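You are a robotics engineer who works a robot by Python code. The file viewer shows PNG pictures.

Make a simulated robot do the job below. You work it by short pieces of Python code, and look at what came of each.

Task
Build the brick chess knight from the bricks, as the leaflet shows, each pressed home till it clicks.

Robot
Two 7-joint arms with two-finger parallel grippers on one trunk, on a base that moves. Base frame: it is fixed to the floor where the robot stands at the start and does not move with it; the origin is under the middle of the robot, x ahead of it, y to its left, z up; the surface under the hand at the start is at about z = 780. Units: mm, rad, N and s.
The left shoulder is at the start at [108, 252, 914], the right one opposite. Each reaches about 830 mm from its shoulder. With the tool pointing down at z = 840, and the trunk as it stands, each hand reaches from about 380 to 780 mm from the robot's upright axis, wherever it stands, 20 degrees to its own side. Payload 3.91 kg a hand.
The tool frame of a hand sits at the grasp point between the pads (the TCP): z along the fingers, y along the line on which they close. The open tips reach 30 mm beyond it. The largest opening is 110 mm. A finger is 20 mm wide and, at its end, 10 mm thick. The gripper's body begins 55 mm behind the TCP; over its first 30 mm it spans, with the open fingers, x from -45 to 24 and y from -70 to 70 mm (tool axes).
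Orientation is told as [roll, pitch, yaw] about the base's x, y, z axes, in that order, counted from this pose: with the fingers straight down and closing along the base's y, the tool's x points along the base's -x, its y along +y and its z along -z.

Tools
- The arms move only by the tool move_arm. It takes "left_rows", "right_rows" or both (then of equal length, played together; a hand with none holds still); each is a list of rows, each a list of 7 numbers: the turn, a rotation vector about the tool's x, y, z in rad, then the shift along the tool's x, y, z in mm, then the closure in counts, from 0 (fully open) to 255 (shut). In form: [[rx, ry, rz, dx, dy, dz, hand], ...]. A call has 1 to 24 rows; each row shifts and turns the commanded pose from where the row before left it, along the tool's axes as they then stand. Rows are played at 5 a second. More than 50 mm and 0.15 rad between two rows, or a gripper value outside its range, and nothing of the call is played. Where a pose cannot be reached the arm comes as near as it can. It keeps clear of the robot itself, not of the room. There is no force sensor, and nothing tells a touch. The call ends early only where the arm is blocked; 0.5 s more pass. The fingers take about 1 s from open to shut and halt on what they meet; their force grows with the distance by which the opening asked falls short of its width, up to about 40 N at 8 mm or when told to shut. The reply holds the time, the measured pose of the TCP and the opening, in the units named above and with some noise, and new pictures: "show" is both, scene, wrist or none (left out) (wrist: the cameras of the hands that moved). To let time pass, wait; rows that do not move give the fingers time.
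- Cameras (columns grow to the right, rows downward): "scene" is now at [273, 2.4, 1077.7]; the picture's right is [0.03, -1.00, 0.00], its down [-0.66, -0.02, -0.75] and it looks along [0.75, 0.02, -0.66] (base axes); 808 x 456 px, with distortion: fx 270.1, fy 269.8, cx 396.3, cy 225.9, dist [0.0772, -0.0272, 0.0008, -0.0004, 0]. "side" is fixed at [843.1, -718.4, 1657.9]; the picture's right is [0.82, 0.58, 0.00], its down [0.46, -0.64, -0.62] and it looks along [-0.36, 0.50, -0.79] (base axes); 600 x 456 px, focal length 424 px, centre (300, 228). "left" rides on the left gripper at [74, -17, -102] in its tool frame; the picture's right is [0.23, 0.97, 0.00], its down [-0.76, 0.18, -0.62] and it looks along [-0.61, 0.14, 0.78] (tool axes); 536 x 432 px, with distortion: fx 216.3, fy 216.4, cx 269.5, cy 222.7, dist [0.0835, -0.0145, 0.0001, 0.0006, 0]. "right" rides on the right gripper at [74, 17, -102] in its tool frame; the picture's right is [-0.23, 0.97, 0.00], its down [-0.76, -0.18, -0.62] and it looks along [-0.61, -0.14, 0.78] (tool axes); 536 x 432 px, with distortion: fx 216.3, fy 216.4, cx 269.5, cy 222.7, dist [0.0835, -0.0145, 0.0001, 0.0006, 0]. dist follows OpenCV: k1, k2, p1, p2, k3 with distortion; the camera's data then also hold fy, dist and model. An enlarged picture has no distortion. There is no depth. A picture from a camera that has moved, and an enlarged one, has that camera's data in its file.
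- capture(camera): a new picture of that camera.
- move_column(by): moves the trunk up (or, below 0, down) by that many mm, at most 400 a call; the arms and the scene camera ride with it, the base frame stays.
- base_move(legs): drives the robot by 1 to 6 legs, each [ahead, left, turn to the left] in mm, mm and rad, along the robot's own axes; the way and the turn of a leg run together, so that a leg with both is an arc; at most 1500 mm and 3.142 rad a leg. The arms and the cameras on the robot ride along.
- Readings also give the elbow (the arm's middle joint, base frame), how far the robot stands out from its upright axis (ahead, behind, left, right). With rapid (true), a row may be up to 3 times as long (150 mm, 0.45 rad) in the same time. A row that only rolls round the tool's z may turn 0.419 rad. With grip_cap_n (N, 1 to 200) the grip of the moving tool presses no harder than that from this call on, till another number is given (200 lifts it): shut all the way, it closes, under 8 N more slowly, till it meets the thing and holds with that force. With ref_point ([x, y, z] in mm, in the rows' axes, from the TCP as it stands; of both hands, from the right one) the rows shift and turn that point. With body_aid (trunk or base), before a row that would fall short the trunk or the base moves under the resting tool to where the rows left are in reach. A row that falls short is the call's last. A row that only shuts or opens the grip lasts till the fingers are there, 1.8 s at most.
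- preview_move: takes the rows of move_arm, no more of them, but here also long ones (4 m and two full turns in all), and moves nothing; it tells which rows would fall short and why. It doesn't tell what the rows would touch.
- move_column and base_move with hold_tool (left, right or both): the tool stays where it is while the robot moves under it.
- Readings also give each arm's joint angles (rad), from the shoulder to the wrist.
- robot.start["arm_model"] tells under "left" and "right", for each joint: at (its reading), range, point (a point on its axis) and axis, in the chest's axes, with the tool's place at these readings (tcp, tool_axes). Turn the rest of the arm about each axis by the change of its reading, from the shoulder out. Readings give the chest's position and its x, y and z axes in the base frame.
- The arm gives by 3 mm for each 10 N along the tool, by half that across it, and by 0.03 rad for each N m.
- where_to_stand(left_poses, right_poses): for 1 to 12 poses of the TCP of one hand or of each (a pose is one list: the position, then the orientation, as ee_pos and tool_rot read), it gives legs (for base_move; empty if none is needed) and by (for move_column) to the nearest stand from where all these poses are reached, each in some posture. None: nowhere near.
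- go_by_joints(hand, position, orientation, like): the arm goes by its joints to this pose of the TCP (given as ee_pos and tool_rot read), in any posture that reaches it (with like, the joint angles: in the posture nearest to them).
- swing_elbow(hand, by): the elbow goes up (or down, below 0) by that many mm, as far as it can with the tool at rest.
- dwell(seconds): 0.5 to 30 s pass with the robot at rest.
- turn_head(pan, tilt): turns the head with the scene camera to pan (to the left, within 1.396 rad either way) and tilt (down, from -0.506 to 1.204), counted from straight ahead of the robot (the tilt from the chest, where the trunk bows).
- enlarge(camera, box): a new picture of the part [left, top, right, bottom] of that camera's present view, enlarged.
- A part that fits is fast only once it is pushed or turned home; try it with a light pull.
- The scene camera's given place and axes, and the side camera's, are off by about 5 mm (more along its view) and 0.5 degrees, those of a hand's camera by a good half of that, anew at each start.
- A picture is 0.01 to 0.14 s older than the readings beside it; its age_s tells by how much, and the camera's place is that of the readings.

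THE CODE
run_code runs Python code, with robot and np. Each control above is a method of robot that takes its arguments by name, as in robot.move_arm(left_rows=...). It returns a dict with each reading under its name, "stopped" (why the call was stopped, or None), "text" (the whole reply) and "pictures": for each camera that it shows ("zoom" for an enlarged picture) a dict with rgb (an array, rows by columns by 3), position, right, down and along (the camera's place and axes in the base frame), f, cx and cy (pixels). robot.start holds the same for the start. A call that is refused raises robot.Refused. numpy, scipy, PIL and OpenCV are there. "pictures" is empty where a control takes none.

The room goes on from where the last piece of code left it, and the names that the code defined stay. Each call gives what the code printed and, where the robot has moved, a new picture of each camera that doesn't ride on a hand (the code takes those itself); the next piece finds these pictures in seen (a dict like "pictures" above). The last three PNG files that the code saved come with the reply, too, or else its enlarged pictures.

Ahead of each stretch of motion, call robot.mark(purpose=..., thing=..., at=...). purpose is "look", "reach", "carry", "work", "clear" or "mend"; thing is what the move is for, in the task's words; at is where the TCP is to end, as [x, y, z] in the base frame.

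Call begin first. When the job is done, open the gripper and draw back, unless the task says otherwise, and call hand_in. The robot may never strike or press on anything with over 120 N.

Request:
begin()

```text
The code runs in /workdir/runs/start0.
t: 0.0
left_ee_pos: [475.5, -8.5, 1039.4]
left_tool_rot: [0.0, 0.001, 0.0]
left_gripper_width: 109.6
left_joint angles: [2.796, 0.089, -1.276, 1.276, -1.129, 2.011, -1.775]
left_elbow: [395.9, 255.0, 1088.7]
right_ee_pos: [458.1, -396.6, 1045.7]
right_tool_rot: [0.001, 0.0, 0.0]
right_gripper_width: 110.0
right_joint angles: [0.487, 2.285, 0.639, 1.562, 2.293, -1.845, 0.41]
right_elbow: [182.2, -491.7, 1135.4]
trunk travel left (down, up): [-175.0, 339.0]
robot x, y, heading: [-2.0, 1.9, -0.001]
stands out: [521.0, 324.0, 326.0, 570.0]
chest position: [93.2, -1.0, 926.7]
chest axes: [[0.761, 0.0, -0.6488], [0.0, 1.0, 0.0], [0.6488, 0.0, 0.761]]
head pan, tilt: [0.028, 0.717]
at 0 s; pictures: scene, side
```

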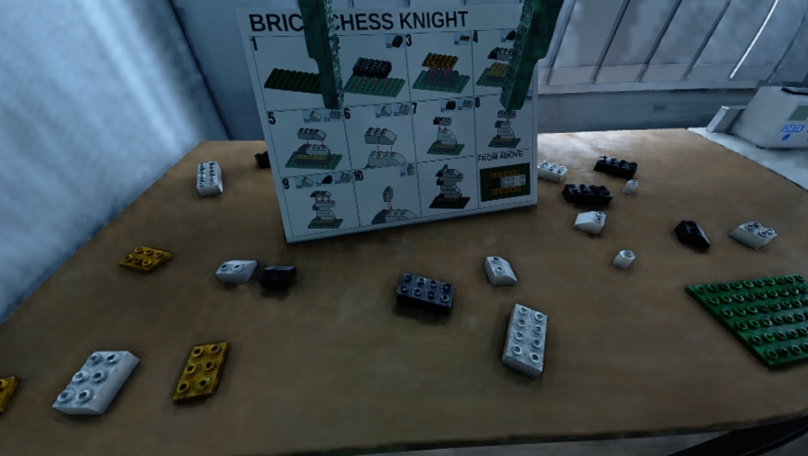

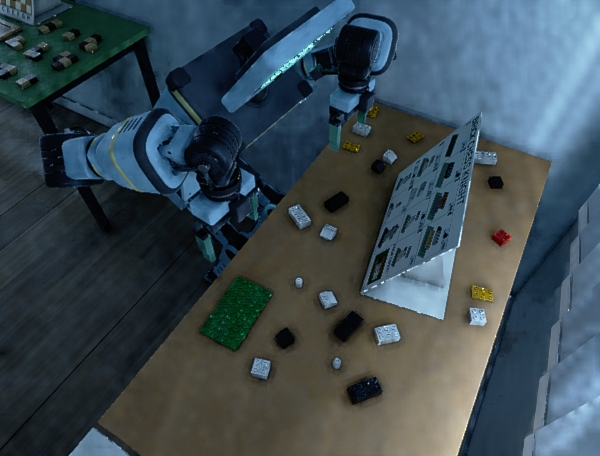

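```python
import os
from PIL import Image
print(robot.start.keys())
print(robot.start['text'] if 'text' in robot.start else '')
print({k:(v if k!='rgb' else v.shape) for k,v in robot.start['pictures']['scene'].items()})
r=robot.enlarge(camera='scene', box=[230,0,550,250])
print(r['text'])
print({k:(v if k!='rgb' else v.shape) for k,v in r['pictures']['zoom'].items()})
```

```text
dict_keys(['stopped', 'text', 't', 'left_ee_pos', 'left_tool_rot', 'left_gripper_width', 'left_joint angles', 'left_elbow', 'right_ee_pos', 'right_tool_rot', 'right_gripper_width', 'right_joint angles', 'right_elbow', 'trunk travel left (down, up)', 'robot x, y, heading', 'stands out', 'chest position', 'chest axes', 'head pan, tilt', 'pictures', 'arm_model'])
t: 0.0
left_ee_pos: [475.5, -8.5, 1039.4]
left_tool_rot: [0.0, 0.001, 0.0]
left_gripper_width: 109.6
left_joint angles: [2.796, 0.089, -1.276, 1.276, -1.129, 2.011, -1.775]
left_elbow: [395.9, 255.0, 1088.7]
right_ee_pos: [458.1, -396.6, 1045.7]
right_tool_rot: [0.001, 0.0, 0.0]
right_gripper_width: 110.0
right_joint angles: [0.487, 2.285, 0.639, 1.562, 2.293, -1.845, 0.41]
right_elbow: [182.2, -491.7, 1135.4]
trunk travel left (down, up): [-175.0, 339.0]
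robot x, y, heading: [-2.0, 1.9, -0.001]
stands out: [521.0, 324.0, 326.0, 570.0]
chest position: [93.2, -1.0, 926.7]
chest axes: [[0.761, 0.0, -0.6488], [0.0, 1.0, 0.0], [0.6488, 0.0, 0.761]]
head pan, tilt: [0.028, 0.717]
{'position': array([ 273. ,    2.4, 1077.7]), 'right': array([ 0.0276, -0.9996,  0.    ]), 'down': array([-0.6565, -0.0182, -0.7541]), 'along': array([ 0.7538,  0.0208, -0.6568]), 'f': 270.1, 'cx': 396.3, 'cy': 225.9, 'fy': 269.8, 'dist': array([ 0.0772, -0.0272,  0.0008, -0.0004,  0.    ]), 'model': 'radial', 'age_s': 0.05, 'rgb': (456, 808, 3)}
1.88 times; it has an f, cx and cy of its own
{'position': array([ 273. ,    2.4, 1077.7]), 'right': array([ 0.0276, -0.9996,  0.    ]), 'down': array([-0.6565, -0.0182, -0.7541]), 'along': array([ 0.7538,  0.0208, -0.6568]), 'f': 507.6, 'cx': 414.9, 'cy': 409.8, 'age_s': 0.05, 'rgb': (455, 808, 3)}
at 0 s; pictures: 002_zoom.png
```

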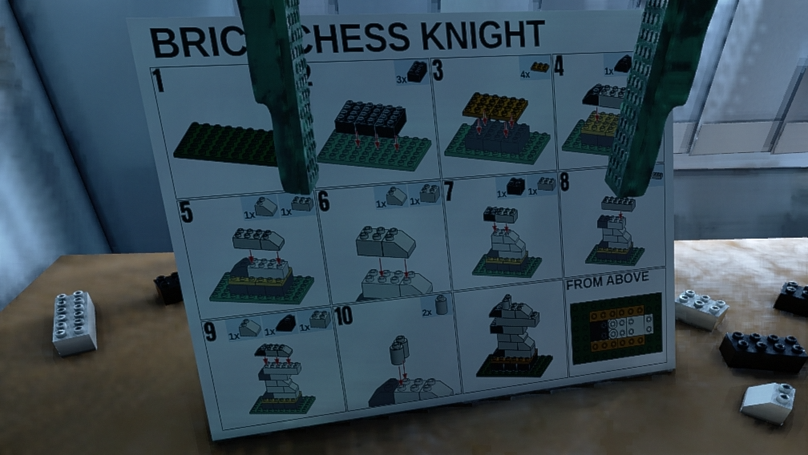

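```python
import cv2
def sv(name, arr, gamma=1.0, scale=1):
    a=np.asarray(arr).astype(np.float32)/255
    if gamma!=1.0: a=a**gamma
    im=Image.fromarray((np.clip(a,0,1)*255).astype(np.uint8))
    if scale!=1: im=im.resize((int(im.width*scale),int(im.height*scale)),Image.LANCZOS)
    im.save(name)
def zoom(cam, box):
    return robot.enlarge(camera=cam, box=box)['pictures']['zoom']
a=zoom('scene',[300,25,420,105]); sv('a.png',a['rgb'],0.6)
a=zoom('scene',[400,25,540,105]); sv('b.png',a['rgb'],0.6)
L=robot.capture(camera='left')['pictures']['left']
R=robot.capture(camera='right')['pictures']['right']
sv('c.png',np.hstack([L['rgb'],R['rgb']]),0.7,1.5)
```

```text
at 0 s; pictures: a.png, b.png, c.png
```

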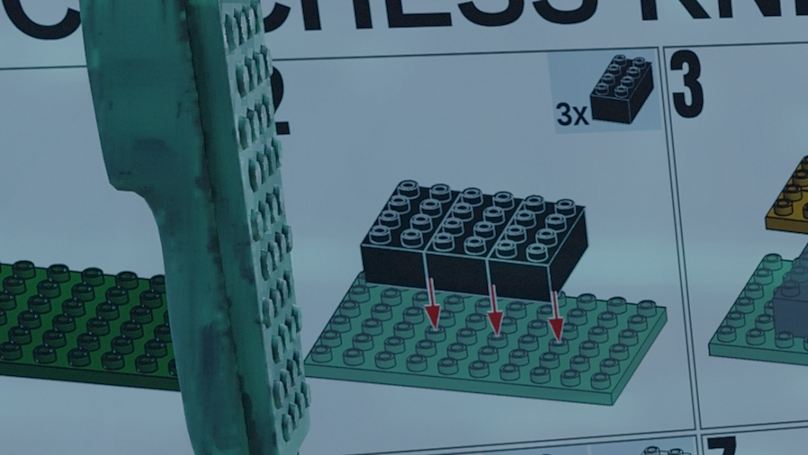

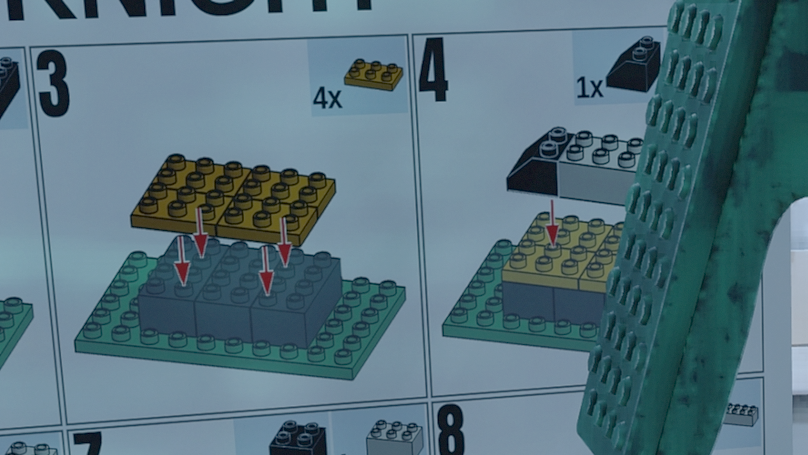

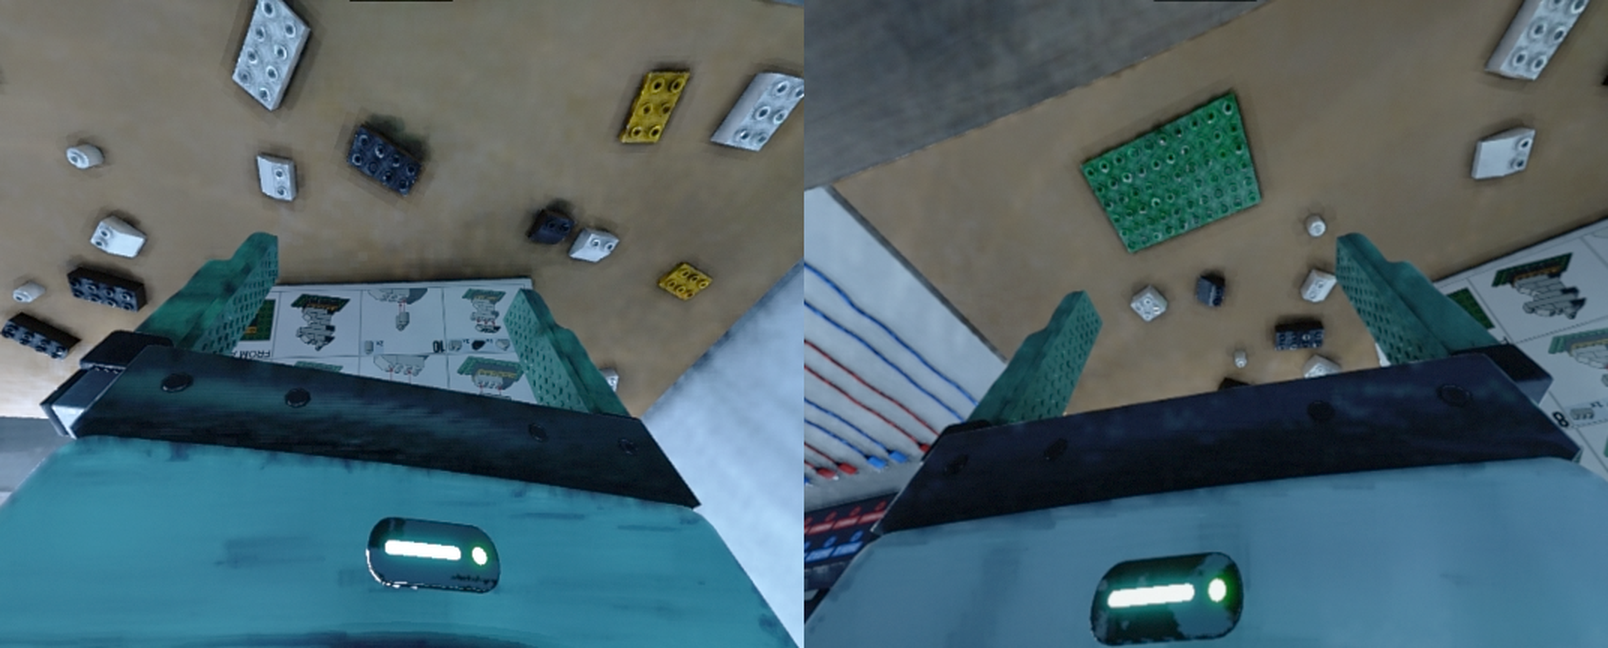

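```python
a=zoom('scene',[265,95,375,175]); sv('a.png',a['rgb'],0.6)
a=zoom('scene',[340,95,450,175]); sv('b.png',a['rgb'],0.6)
a=zoom('scene',[410,90,545,165]); sv('c.png',a['rgb'],0.6)
```

```text
at 0 s; pictures: a.png, b.png, c.png
```

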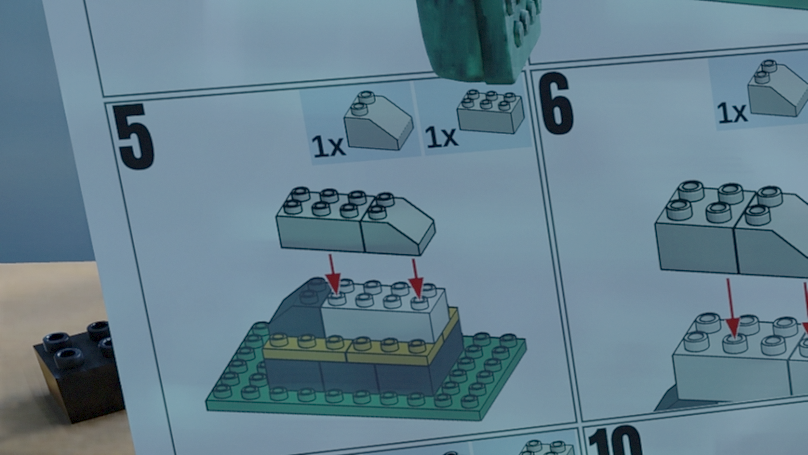

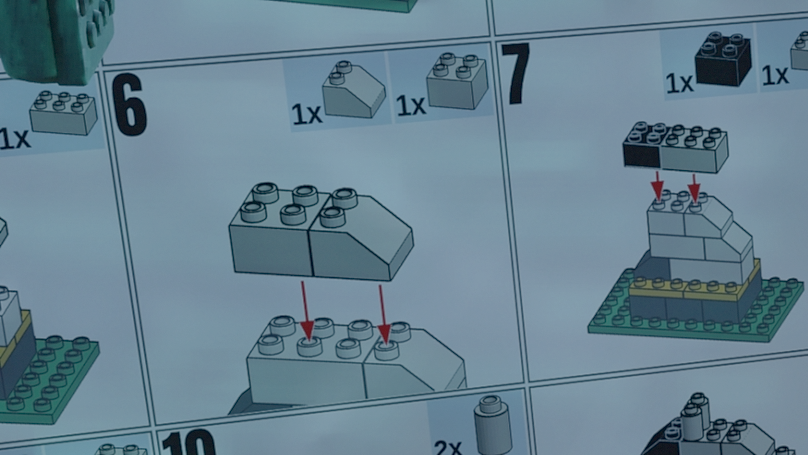

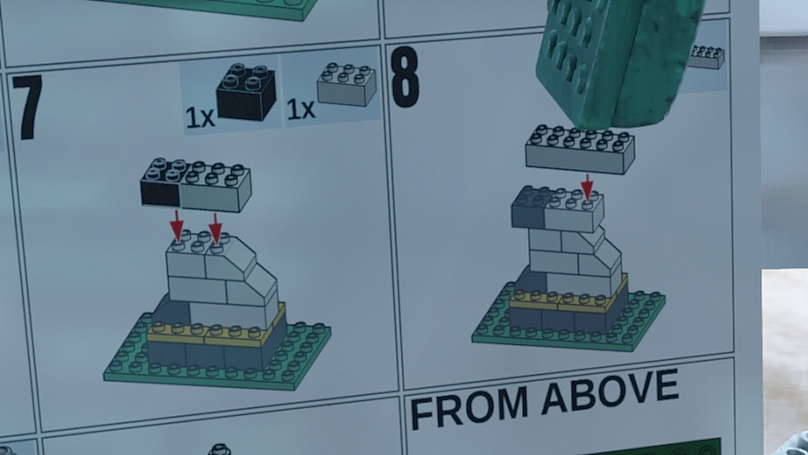

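```python
a=zoom('scene',[275,165,385,242]); sv('a.png',a['rgb'],0.6)
a=zoom('scene',[350,155,460,232]); sv('b.png',a['rgb'],0.6)
a=zoom('scene',[415,145,545,220]); sv('c.png',a['rgb'],0.6)
```

```text
at 0 s; pictures: a.png, b.png, c.png
```

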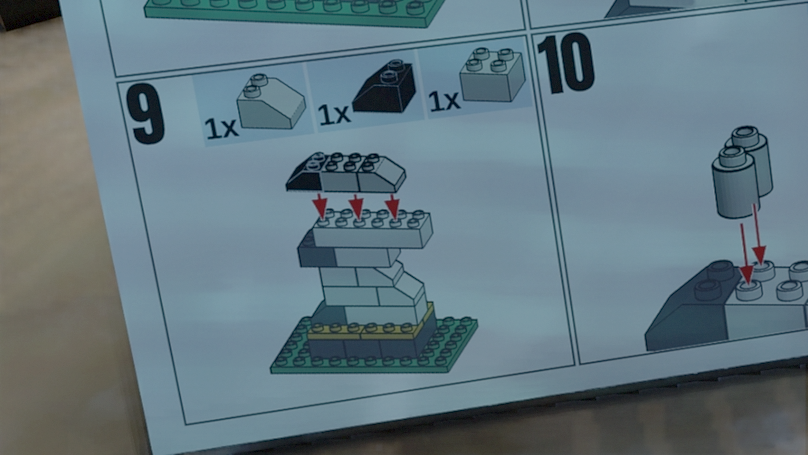

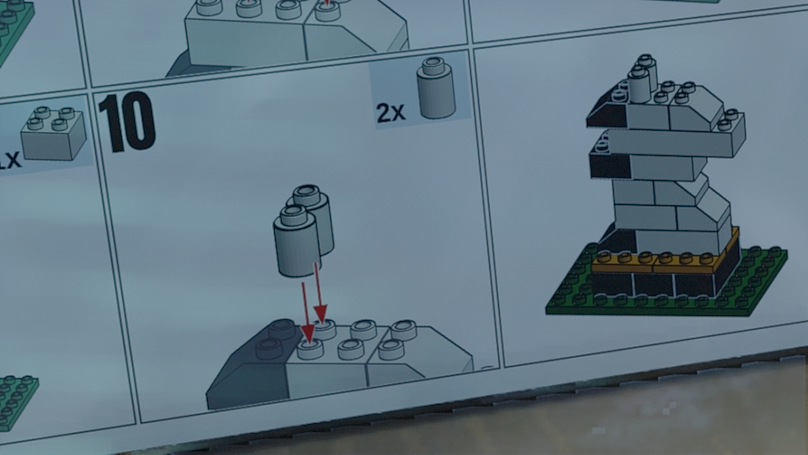

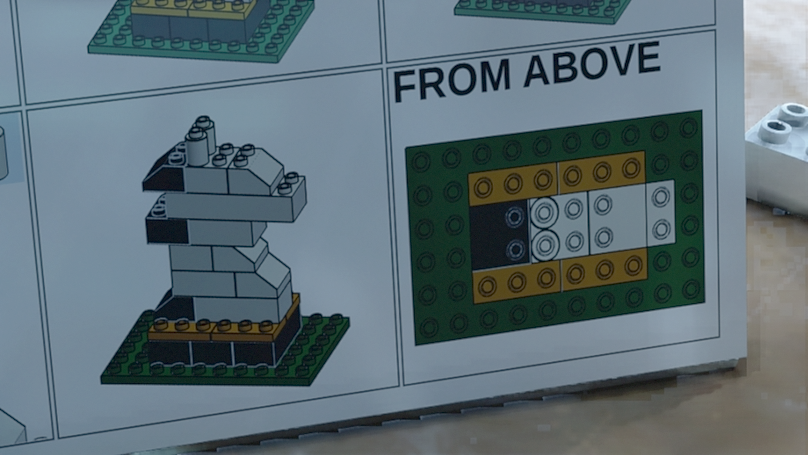

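```python
import time
print(robot.start['arm_model'])
a=zoom('scene',[385,255,560,385]); sv('a.png',a['rgb'],0.6)
a=zoom('right',[175,50,315,175]); sv('b.png',a['rgb'],0.7)
a=zoom('side',[190,180,420,420]); sv('c.png',a['rgb'],0.7,1.5)
print([m for m in dir(robot) if not m.startswith('_')])
```

```text
{'left': {'at': [2.79602, 0.08954, -1.27584, 1.27601, -1.1294, 2.00992, -1.77483], 'range': [[-1.15192, 2.96706], [-0.40143, 2.56563], [-2.56563, 2.56563], [0.03491, 2.51327], [-2.86234, 2.86234], [-2.00713, 2.00713], [-3.00197, 3.00197]], 'point': [[20.0, 182.0, 0.0], [20.0, 252.0, 0.0], [53.7, 260.9, 93.6], [125.0, 253.2, 317.2], [123.4, 176.9, 386.2], [95.0, -8.1, 478.8], [130.7, -8.1, 437.0]], 'axis': [[0.0, -1.0, 0.0], [-0.9409, 0.0, 0.3388], [-0.3374, -0.0894, -0.9371], [0.9091, -0.2895, -0.2997], [0.1359, 0.8859, -0.4435], [0.7445, 0.204, 0.6357], [-0.6494, 0.0004, 0.7605]], 'slides': [False, False, False, False, False, False, False], 'tcp': [218.4, -8.2, 334.3], 'tool_axes': [[-0.7605, -0.0014, -0.6494], [-0.0008, 1.0, -0.0012], [0.6494, -0.0004, -0.7605]]}, 'right': {'at': [0.48764, 2.28446, 0.63879, 1.56172, 2.29336, -1.84534, 0.40998], 'range': [[-1.15192, 2.96706], [-0.40143, 2.56563], [-2.56563, 2.56563], [0.03491, 2.51327], [-2.86234, 2.86234], [-2.00713, 2.00713], [-3.00197, 3.00197]], 'point': [[20.0, -182.0, 0.0], [20.0, -252.0, 0.0], [-10.6, -327.5, 57.7], [-67.1, -491.9, 215.7], [-27.8, -477.0, 309.5], [75.7, -396.8, 472.3], [111.4, -396.8, 430.5]], 'axis': [[0.0, -1.0, 0.0], [-0.8835, 0.0, -0.4685], [-0.3067, -0.7559, 0.5784], [-0.8111, 0.5256, 0.2568], [0.4953, 0.3835, 0.7795], [0.303, -0.9172, 0.2587], [0.6494, 0.0, -0.7604]], 'slides': [False, False, False, False, False, False, False], 'tcp': [199.1, -396.8, 327.8], 'tool_axes': [[-0.7604, 0.0003, -0.6494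], [0.0002, 1.0, 0.0002], [0.6494, 0.0, -0.7604]]}}
['Refused', 'start']
at 0 s; pictures: a.png, b.png, c.png
```

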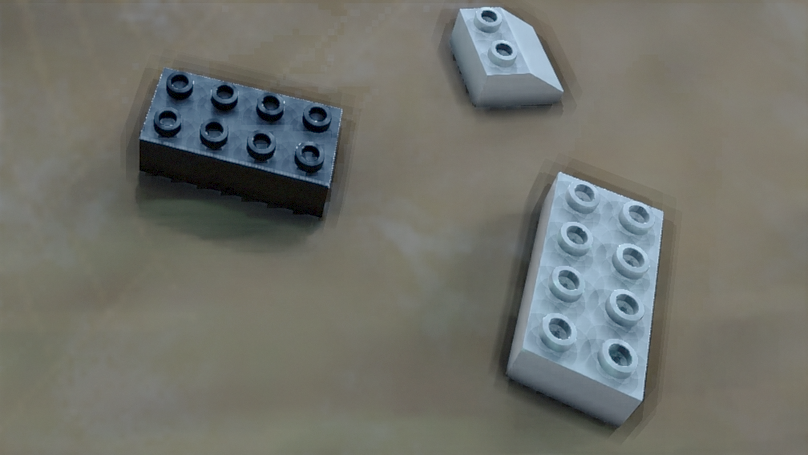

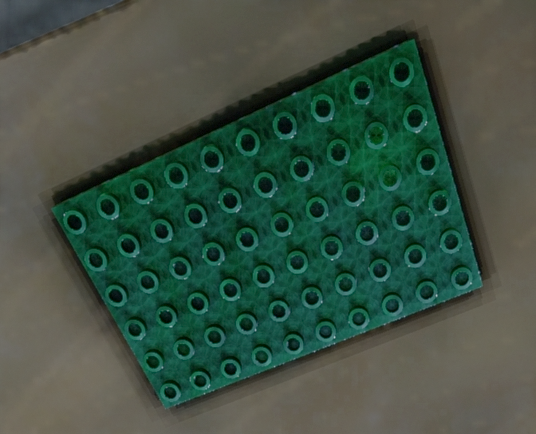

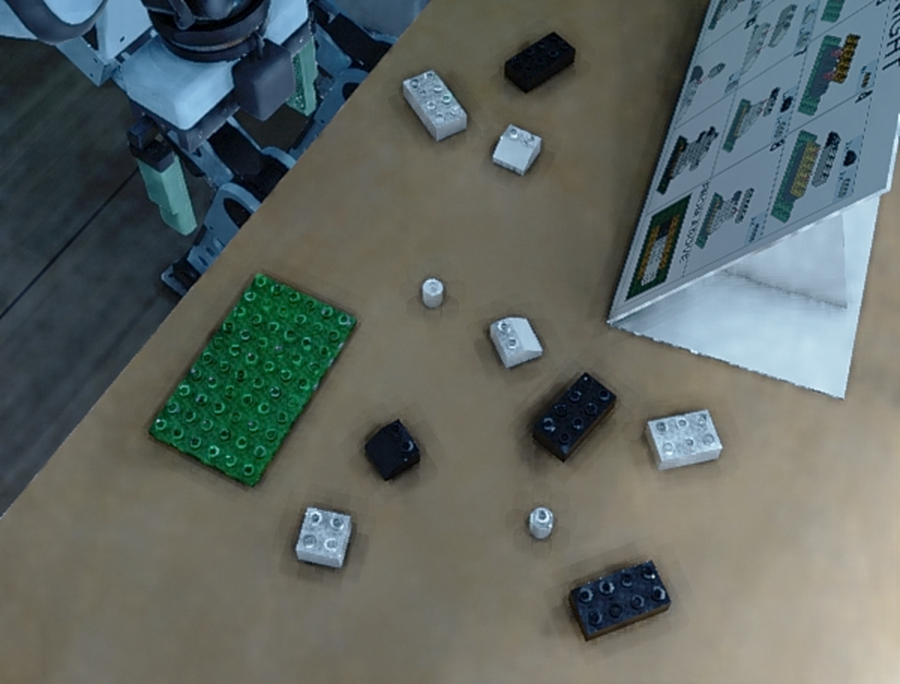

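```python
lib = r'''
import numpy as np, cv2
from PIL import Image, ImageDraw
from scipy.spatial.transform import Rotation as Rot
from scipy.optimize import least_squares
from scipy.ndimage import map_coordinates, gaussian_filter
def camRt(p):
    R=np.array([p['right'],p['down'],p['along']],float).T
    U,S,Vt=np.linalg.svd(R); R=U@Vt
    return R,np.array(p['position'],float)
def Kof(p):
    return np.array([[p['f'],0,p['cx']],[0,p.get('fy',p['f']),p['cy']],[0,0,1.]])
def projc(p,Xc):
    Xc=np.atleast_2d(Xc)
    x=Xc[:,0]/Xc[:,2]; y=Xc[:,1]/Xc[:,2]
    if p.get('dist') is not None:
        k1,k2,p1,p2,k3=p['dist']; r2=x*x+y*y
        g=1+k1*r2+k2*r2**2+k3*r2**3
        x,y=x*g+2*p1*x*y+p2*(r2+2*x*x), y*g+p1*(r2+2*y*y)+2*p2*x*y
    return np.stack([p['f']*x+p['cx'],p.get('fy',p['f'])*y+p['cy']],1)
def proj(p,X):
    R,t=camRt(p); return projc(p,(np.atleast_2d(X)-t)@R)
def rays(p,uv):
    uv=np.atleast_2d(np.array(uv,float))
    d=p.get('dist')
    n=cv2.undistortPointsIter(uv.reshape(-1,1,2),Kof(p),np.array(d if d is not None else np.zeros(5),float),None,None,(cv2.TERM_CRITERIA_COUNT,50,0)).reshape(-1,2)
    R,t=camRt(p); v=np.c_[n,np.ones(len(n))]@R.T
    return t,v/np.linalg.norm(v,axis=1,keepdims=True)
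def onz(p,uv,z):
    t,v=rays(p,uv); return t+v*((z-t[2])/v[:,2])[:,None]
def tri(obs):
    A=np.zeros((3,3));b=np.zeros(3)
    for p,uv in obs:
        t,v=rays(p,uv);v=v[0];M=np.eye(3)-np.outer(v,v);A+=M;b+=M@t
    X=np.linalg.solve(A,b)
    return X,[np.linalg.norm((np.eye(3)-np.outer(rays(p,uv)[1][0],rays(p,uv)[1][0]))@(X-rays(p,uv)[0])) for p,uv in obs]
def ortho(p,xr,yr,z,s=1.0):
    xs=np.arange(xr[1],xr[0],-1/s); ys=np.arange(yr[1],yr[0],-1/s)
    X,Y=np.meshgrid(xs,ys,indexing='ij')
    P=np.stack([X.ravel(),Y.ravel(),np.full(X.size,z)],1)
    R,t=camRt(p); Pc=(P-t)@R
    uv=projc(p,Pc); bad=(Pc[:,2]<1)|(np.hypot(Pc[:,0],Pc[:,1])>2.0*Pc[:,2]); uv[bad]=-100
    return cv2.remap(p['rgb'],uv[:,0].reshape(X.shape).astype(np.float32),uv[:,1].reshape(X.shape).astype(np.float32),cv2.INTER_CUBIC)
def sv(name, arr, gamma=1.0, scale=1):
    a=np.asarray(arr).astype(np.float32)/255
    if gamma!=1.0: a=a**gamma
    im=Image.fromarray((np.clip(a,0,1)*255).astype(np.uint8))
    if scale!=1: im=im.resize((int(im.width*scale),int(im.height*scale)),Image.LANCZOS)
    im.save(name)
def gridit(im,xr,yr,s,step=100):
    im=np.ascontiguousarray(im)
    for x in range(int(np.ceil(xr[0]/step))*step,int(xr[1])+1,step):
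        r=int((xr[1]-x)*s); cv2.line(im,(0,r),(im.shape[1],r),(255,255,0),1); cv2.putText(im,str(x),(2,r-2),0,0.45,(255,255,0),1)
    for y in range(int(np.ceil(yr[0]/step))*step,int(yr[1])+1,step):
        c=int((yr[1]-y)*s); cv2.line(im,(c,0),(c,im.shape[0]),(255,255,0),1); cv2.putText(im,str(y),(c+2,12),0,0.45,(255,255,0),1)
    return im
'''
open('lib0.py','w').write(lib); exec(lib)
S0=robot.start['pictures']['scene']; D0=robot.start['pictures']['side']
xr=(250,1050); yr=(-900,700)
sv('a.png',gridit(ortho(D0,xr,yr,790,1.0),xr,yr,1.0),0.7)
sv('b.png',gridit(ortho(S0,xr,yr,790,1.0),xr,yr,1.0),0.7)
a=zoom('side',[330,80,560,340]); sv('c.png',a['rgb'],0.7,1.5)
print(cv2.__version__)
```

```text
4.12.0
at 0 s; pictures: a.png, b.png, c.png
```

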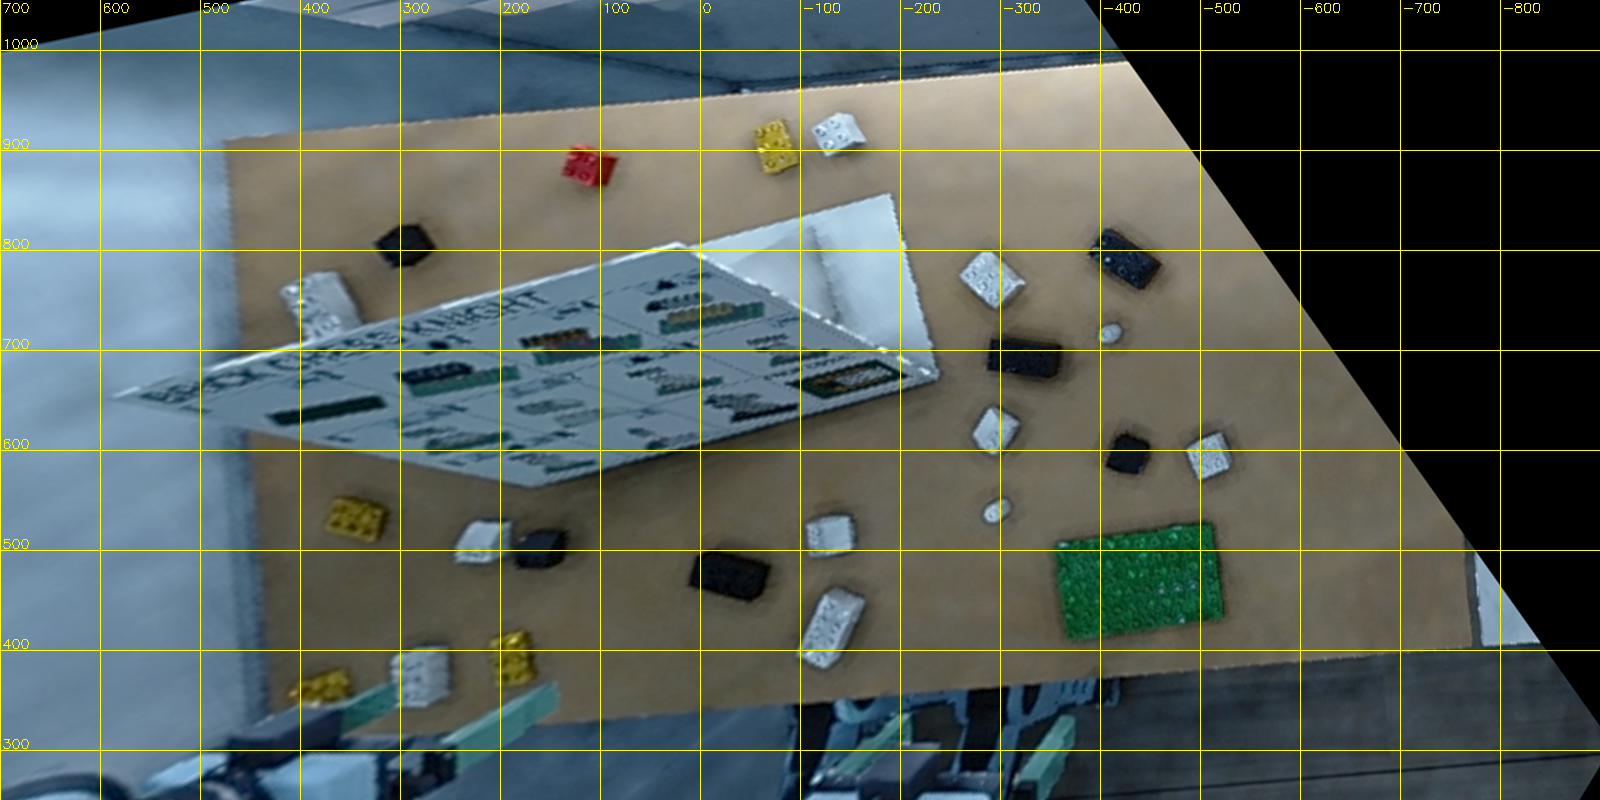

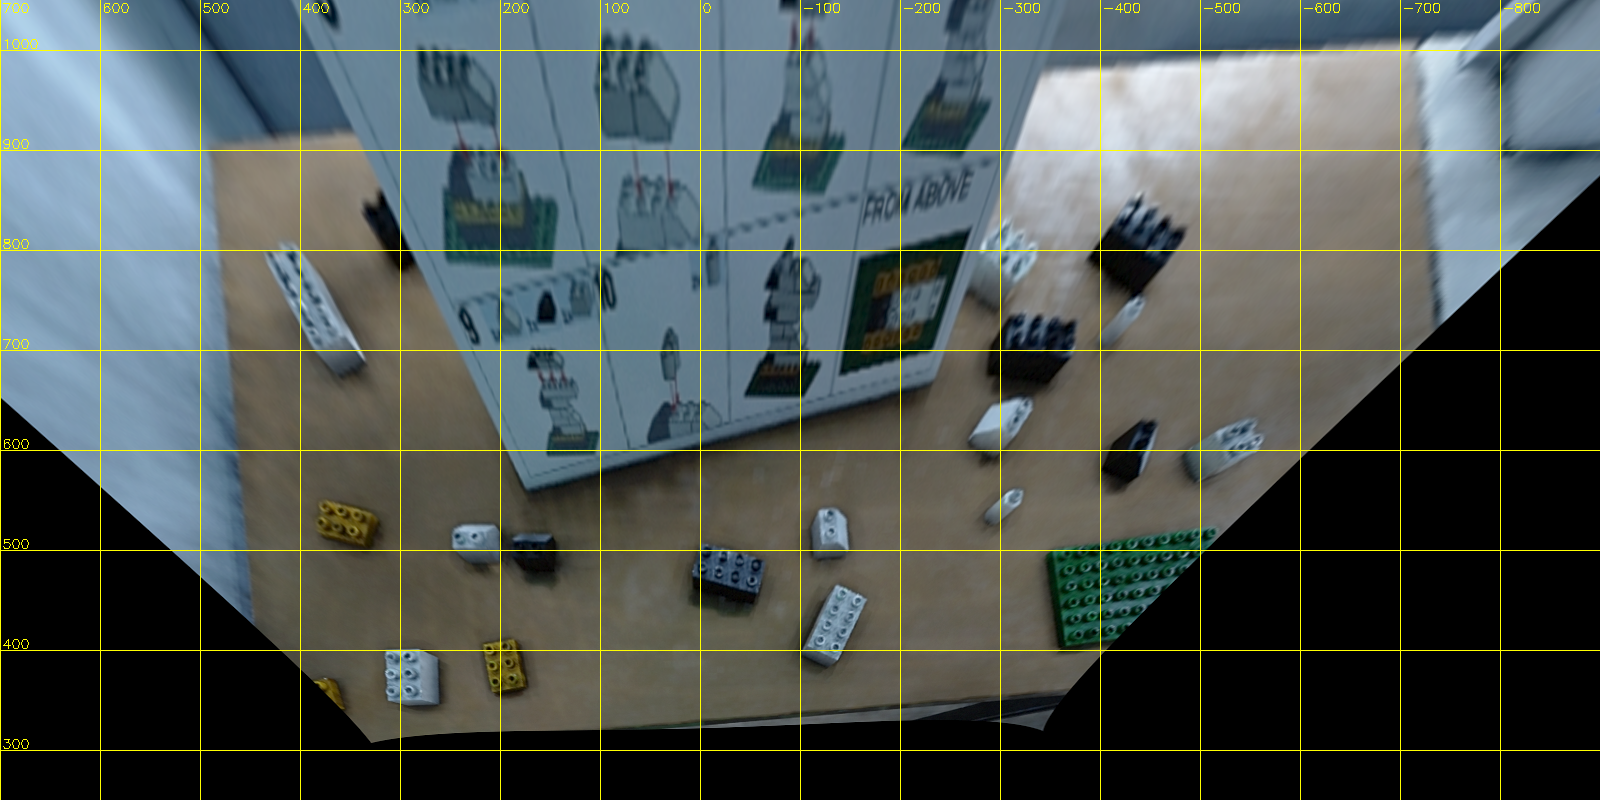

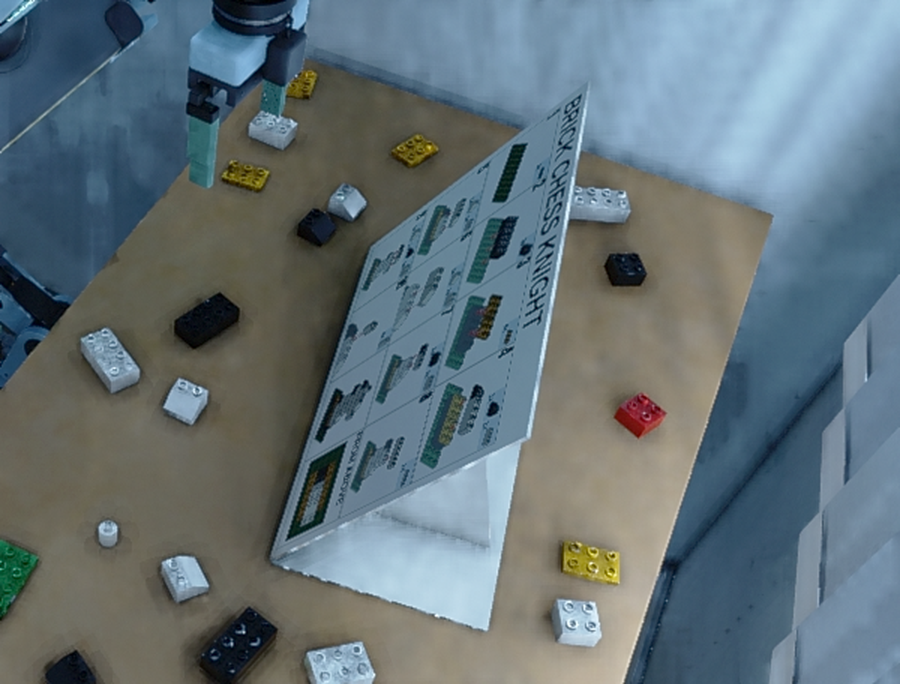

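```python
r=robot.capture(camera='right'); print(r.keys()); print(r['text'])
for cam in ['right','left','scene']:
    ps=[robot.capture(camera=cam)['pictures'][cam] for i in range(6)]
    print(cam,np.array([np.r_[p['position'],p['along'],p['right']] for p in ps]))
for nm,pos in dict(plate=[470,-440,820],platetop=[470,-440,980],y4=[905,-75,812],w22=[915,-135,815],b22=[805,295,815],w26=[730,375,815],y3=[365,380,812],blk=[790,-420,815]).items():
    for hand in ['left','right']:
        try:
            r=robot.where_to_stand(**{hand+'_poses':[pos+[0,0,0]]})
            print(nm,hand,r['text'])
        except Exception as e: print(nm,hand,'EXC',e)
```

```text
dict_keys(['stopped', 'text', 'taken', 'pictures'])
taken
right [[ 3.8310e+02 -3.8110e+02  1.1479e+03  6.0740e-01 -1.4010e-01 -7.8200e-01
   2.2750e-01  9.7380e-01  2.2000e-03]
 [ 3.8310e+02 -3.8110e+02  1.1479e+03  6.0740e-01 -1.4010e-01 -7.8200e-01
   2.2750e-01  9.7380e-01  2.2000e-03]
 [ 3.8310e+02 -3.8110e+02  1.1479e+03  6.0740e-01 -1.4010e-01 -7.8200e-01
   2.2750e-01  9.7380e-01  2.2000e-03]
 [ 3.8310e+02 -3.8110e+02  1.1479e+03  6.0740e-01 -1.4010e-01 -7.8200e-01
   2.2750e-01  9.7380e-01  2.2000e-03]
 [ 3.8310e+02 -3.8110e+02  1.1479e+03  6.0740e-01 -1.4010e-01 -7.8200e-01
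   2.2750e-01  9.7380e-01  2.2000e-03]
 [ 3.8310e+02 -3.8110e+02  1.1479e+03  6.0740e-01 -1.4010e-01 -7.8200e-01
   2.2750e-01  9.7380e-01  2.2000e-03]]
left [[ 4.0260e+02 -2.5300e+01  1.1397e+03  6.0690e-01  1.4200e-01 -7.8200e-01
  -2.2880e-01  9.7340e-01 -8.0000e-04]
 [ 4.0260e+02 -2.5300e+01  1.1397e+03  6.0690e-01  1.4200e-01 -7.8200e-01
  -2.2880e-01  9.7340e-01 -8.0000e-04]
 [ 4.0260e+02 -2.5300e+01  1.1397e+03  6.0690e-01  1.4200e-01 -7.8200e-01
  -2.2880e-01  9.7340e-01 -8.0000e-04]
 [ 4.0260e+02 -2.5300e+01  1.1397e+03  6.0690e-01  1.4200e-01 -7.8200e-01
  -2.2880e-01  9.7340e-01 -8.0000e-04]
 [ 4.0260e+02 -2.5300e+01  1.1397e+03  6.0690e-01  1.4200e-01 -7.8200e-01
  -2.2880e-01  9.7340e-01 -8.0000e-04]
 [ 4.0260e+02 -2.5300e+01  1.1397e+03  6.0690e-01  1.4200e-01 -7.8200e-01
  -2.2880e-01  9.7340e-01 -8.0000e-04]]
scene [[ 2.7300e+02  2.4000e+00  1.0777e+03  7.5380e-01  2.0800e-02 -6.5680e-01
   2.7600e-02 -9.9960e-01  0.0000e+00]
 [ 2.7300e+02  2.4000e+00  1.0777e+03  7.5380e-01  2.0800e-02 -6.5680e-01
   2.7600e-02 -9.9960e-01  0.0000e+00]
 [ 2.7300e+02  2.4000e+00  1.0777e+03  7.5380e-01  2.0800e-02 -6.5680e-01
   2.7600e-02 -9.9960e-01  0.0000e+00]
 [ 2.7300e+02  2.4000e+00  1.0777e+03  7.5380e-01  2.0800e-02 -6.5680e-01
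   2.7600e-02 -9.9960e-01  0.0000e+00]
 [ 2.7300e+02  2.4000e+00  1.0777e+03  7.5380e-01  2.0800e-02 -6.5680e-01
   2.7600e-02 -9.9960e-01  0.0000e+00]
 [ 2.7300e+02  2.4000e+00  1.0777e+03  7.5380e-01  2.0800e-02 -6.5680e-01
   2.7600e-02 -9.9960e-01  0.0000e+00]]
plate left legs: [[75.0, -300.0, 0.0]]
by: 0.0
plate right legs: []
by: 0.0
platetop left legs: [[75.0, -300.0, 0.0]]
by: 200.0
platetop right legs: []
by: 0.0
y4 left legs: [[225.0, -150.0, 0.0], [0.0, 0.0, -0.524]]
by: 200.0
y4 right legs: [[225.0, 75.0, 0.0], [0.0, 0.0, 0.524]]
by: 200.0
w22 left legs: [[150.0, -75.0, 0.0], [0.0, 0.0, -1.047]]
by: 100.0
w22 right legs: [[225.0, 75.0, 0.0], [0.0, 0.0, 0.524]]
by: 200.0
b22 left legs: [[225.0, 0.0, 0.0]]
by: 100.0
b22 right legs: [[150.0, 75.0, 0.0], [0.0, 0.0, 1.047]]
by: 200.0
w26 left legs: [[150.0, 0.0, 0.0]]
by: 0.0
w26 right legs: [[150.0, 75.0, 0.0], [0.0, 0.0, 1.047]]
by: 200.0
y3 left legs: []
by: 0.0
y3 right legs: [[75.0, 75.0, 0.0], [0.0, 0.0, 0.524]]
by: 0.0
blk left legs: [[150.0, -450.0, 0.0], [0.0, 0.0, -0.262]]
by: 0.0
blk right legs: [[150.0, -75.0, 0.0], [0.0, 0.0, 0.262]]
by: 0.0
at 0 s; pictures: scene, side
```

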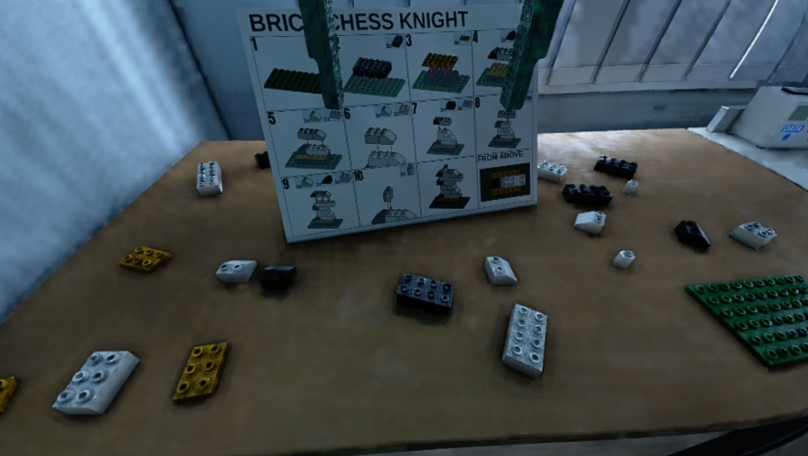

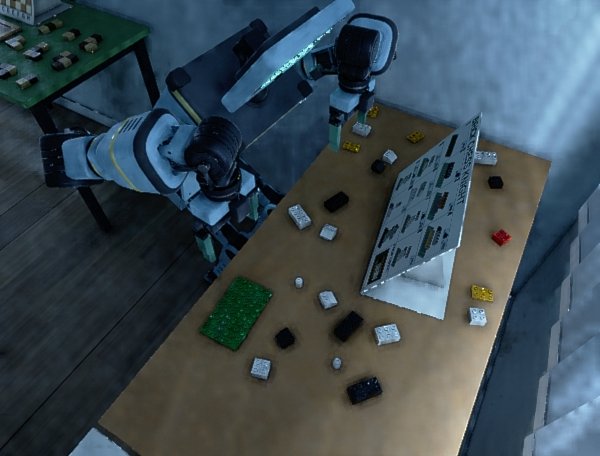

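```python
a=zoom('side',[130,0,420,300]); sv('a.png',a['rgb'],0.5,2)
a=zoom('side',[150,150,330,300]); sv('b.png',a['rgb'],0.45,2)
# leaflet corners
for nm,(u1,u2) in dict(TL=((237,8),(481,113)),BL=((287,242),(425.0,174)),BR=((537,205),(362,291))).items():
    print(nm,tri([(S0,u1),(D0,u2)]))
a=zoom('scene',[500,380,808,456]); sv('c.png',a['rgb'],0.45,1.5)
```

```text
TL (array([ 709.00351883,  207.59121658, 1046.26023026]), [np.float64(6.527766952490143), np.float64(6.527766952489951)])
BL (array([617.21393071, 218.43538914, 754.23107052]), [np.float64(20.655400685024027), np.float64(20.6554006850241)])
BR (array([ 671.77176768, -232.4483888 ,  788.09399187]), [np.float64(3.3585866326741023), np.float64(3.3585866326742737)])
at 0 s; pictures: a.png, b.png, c.png
```

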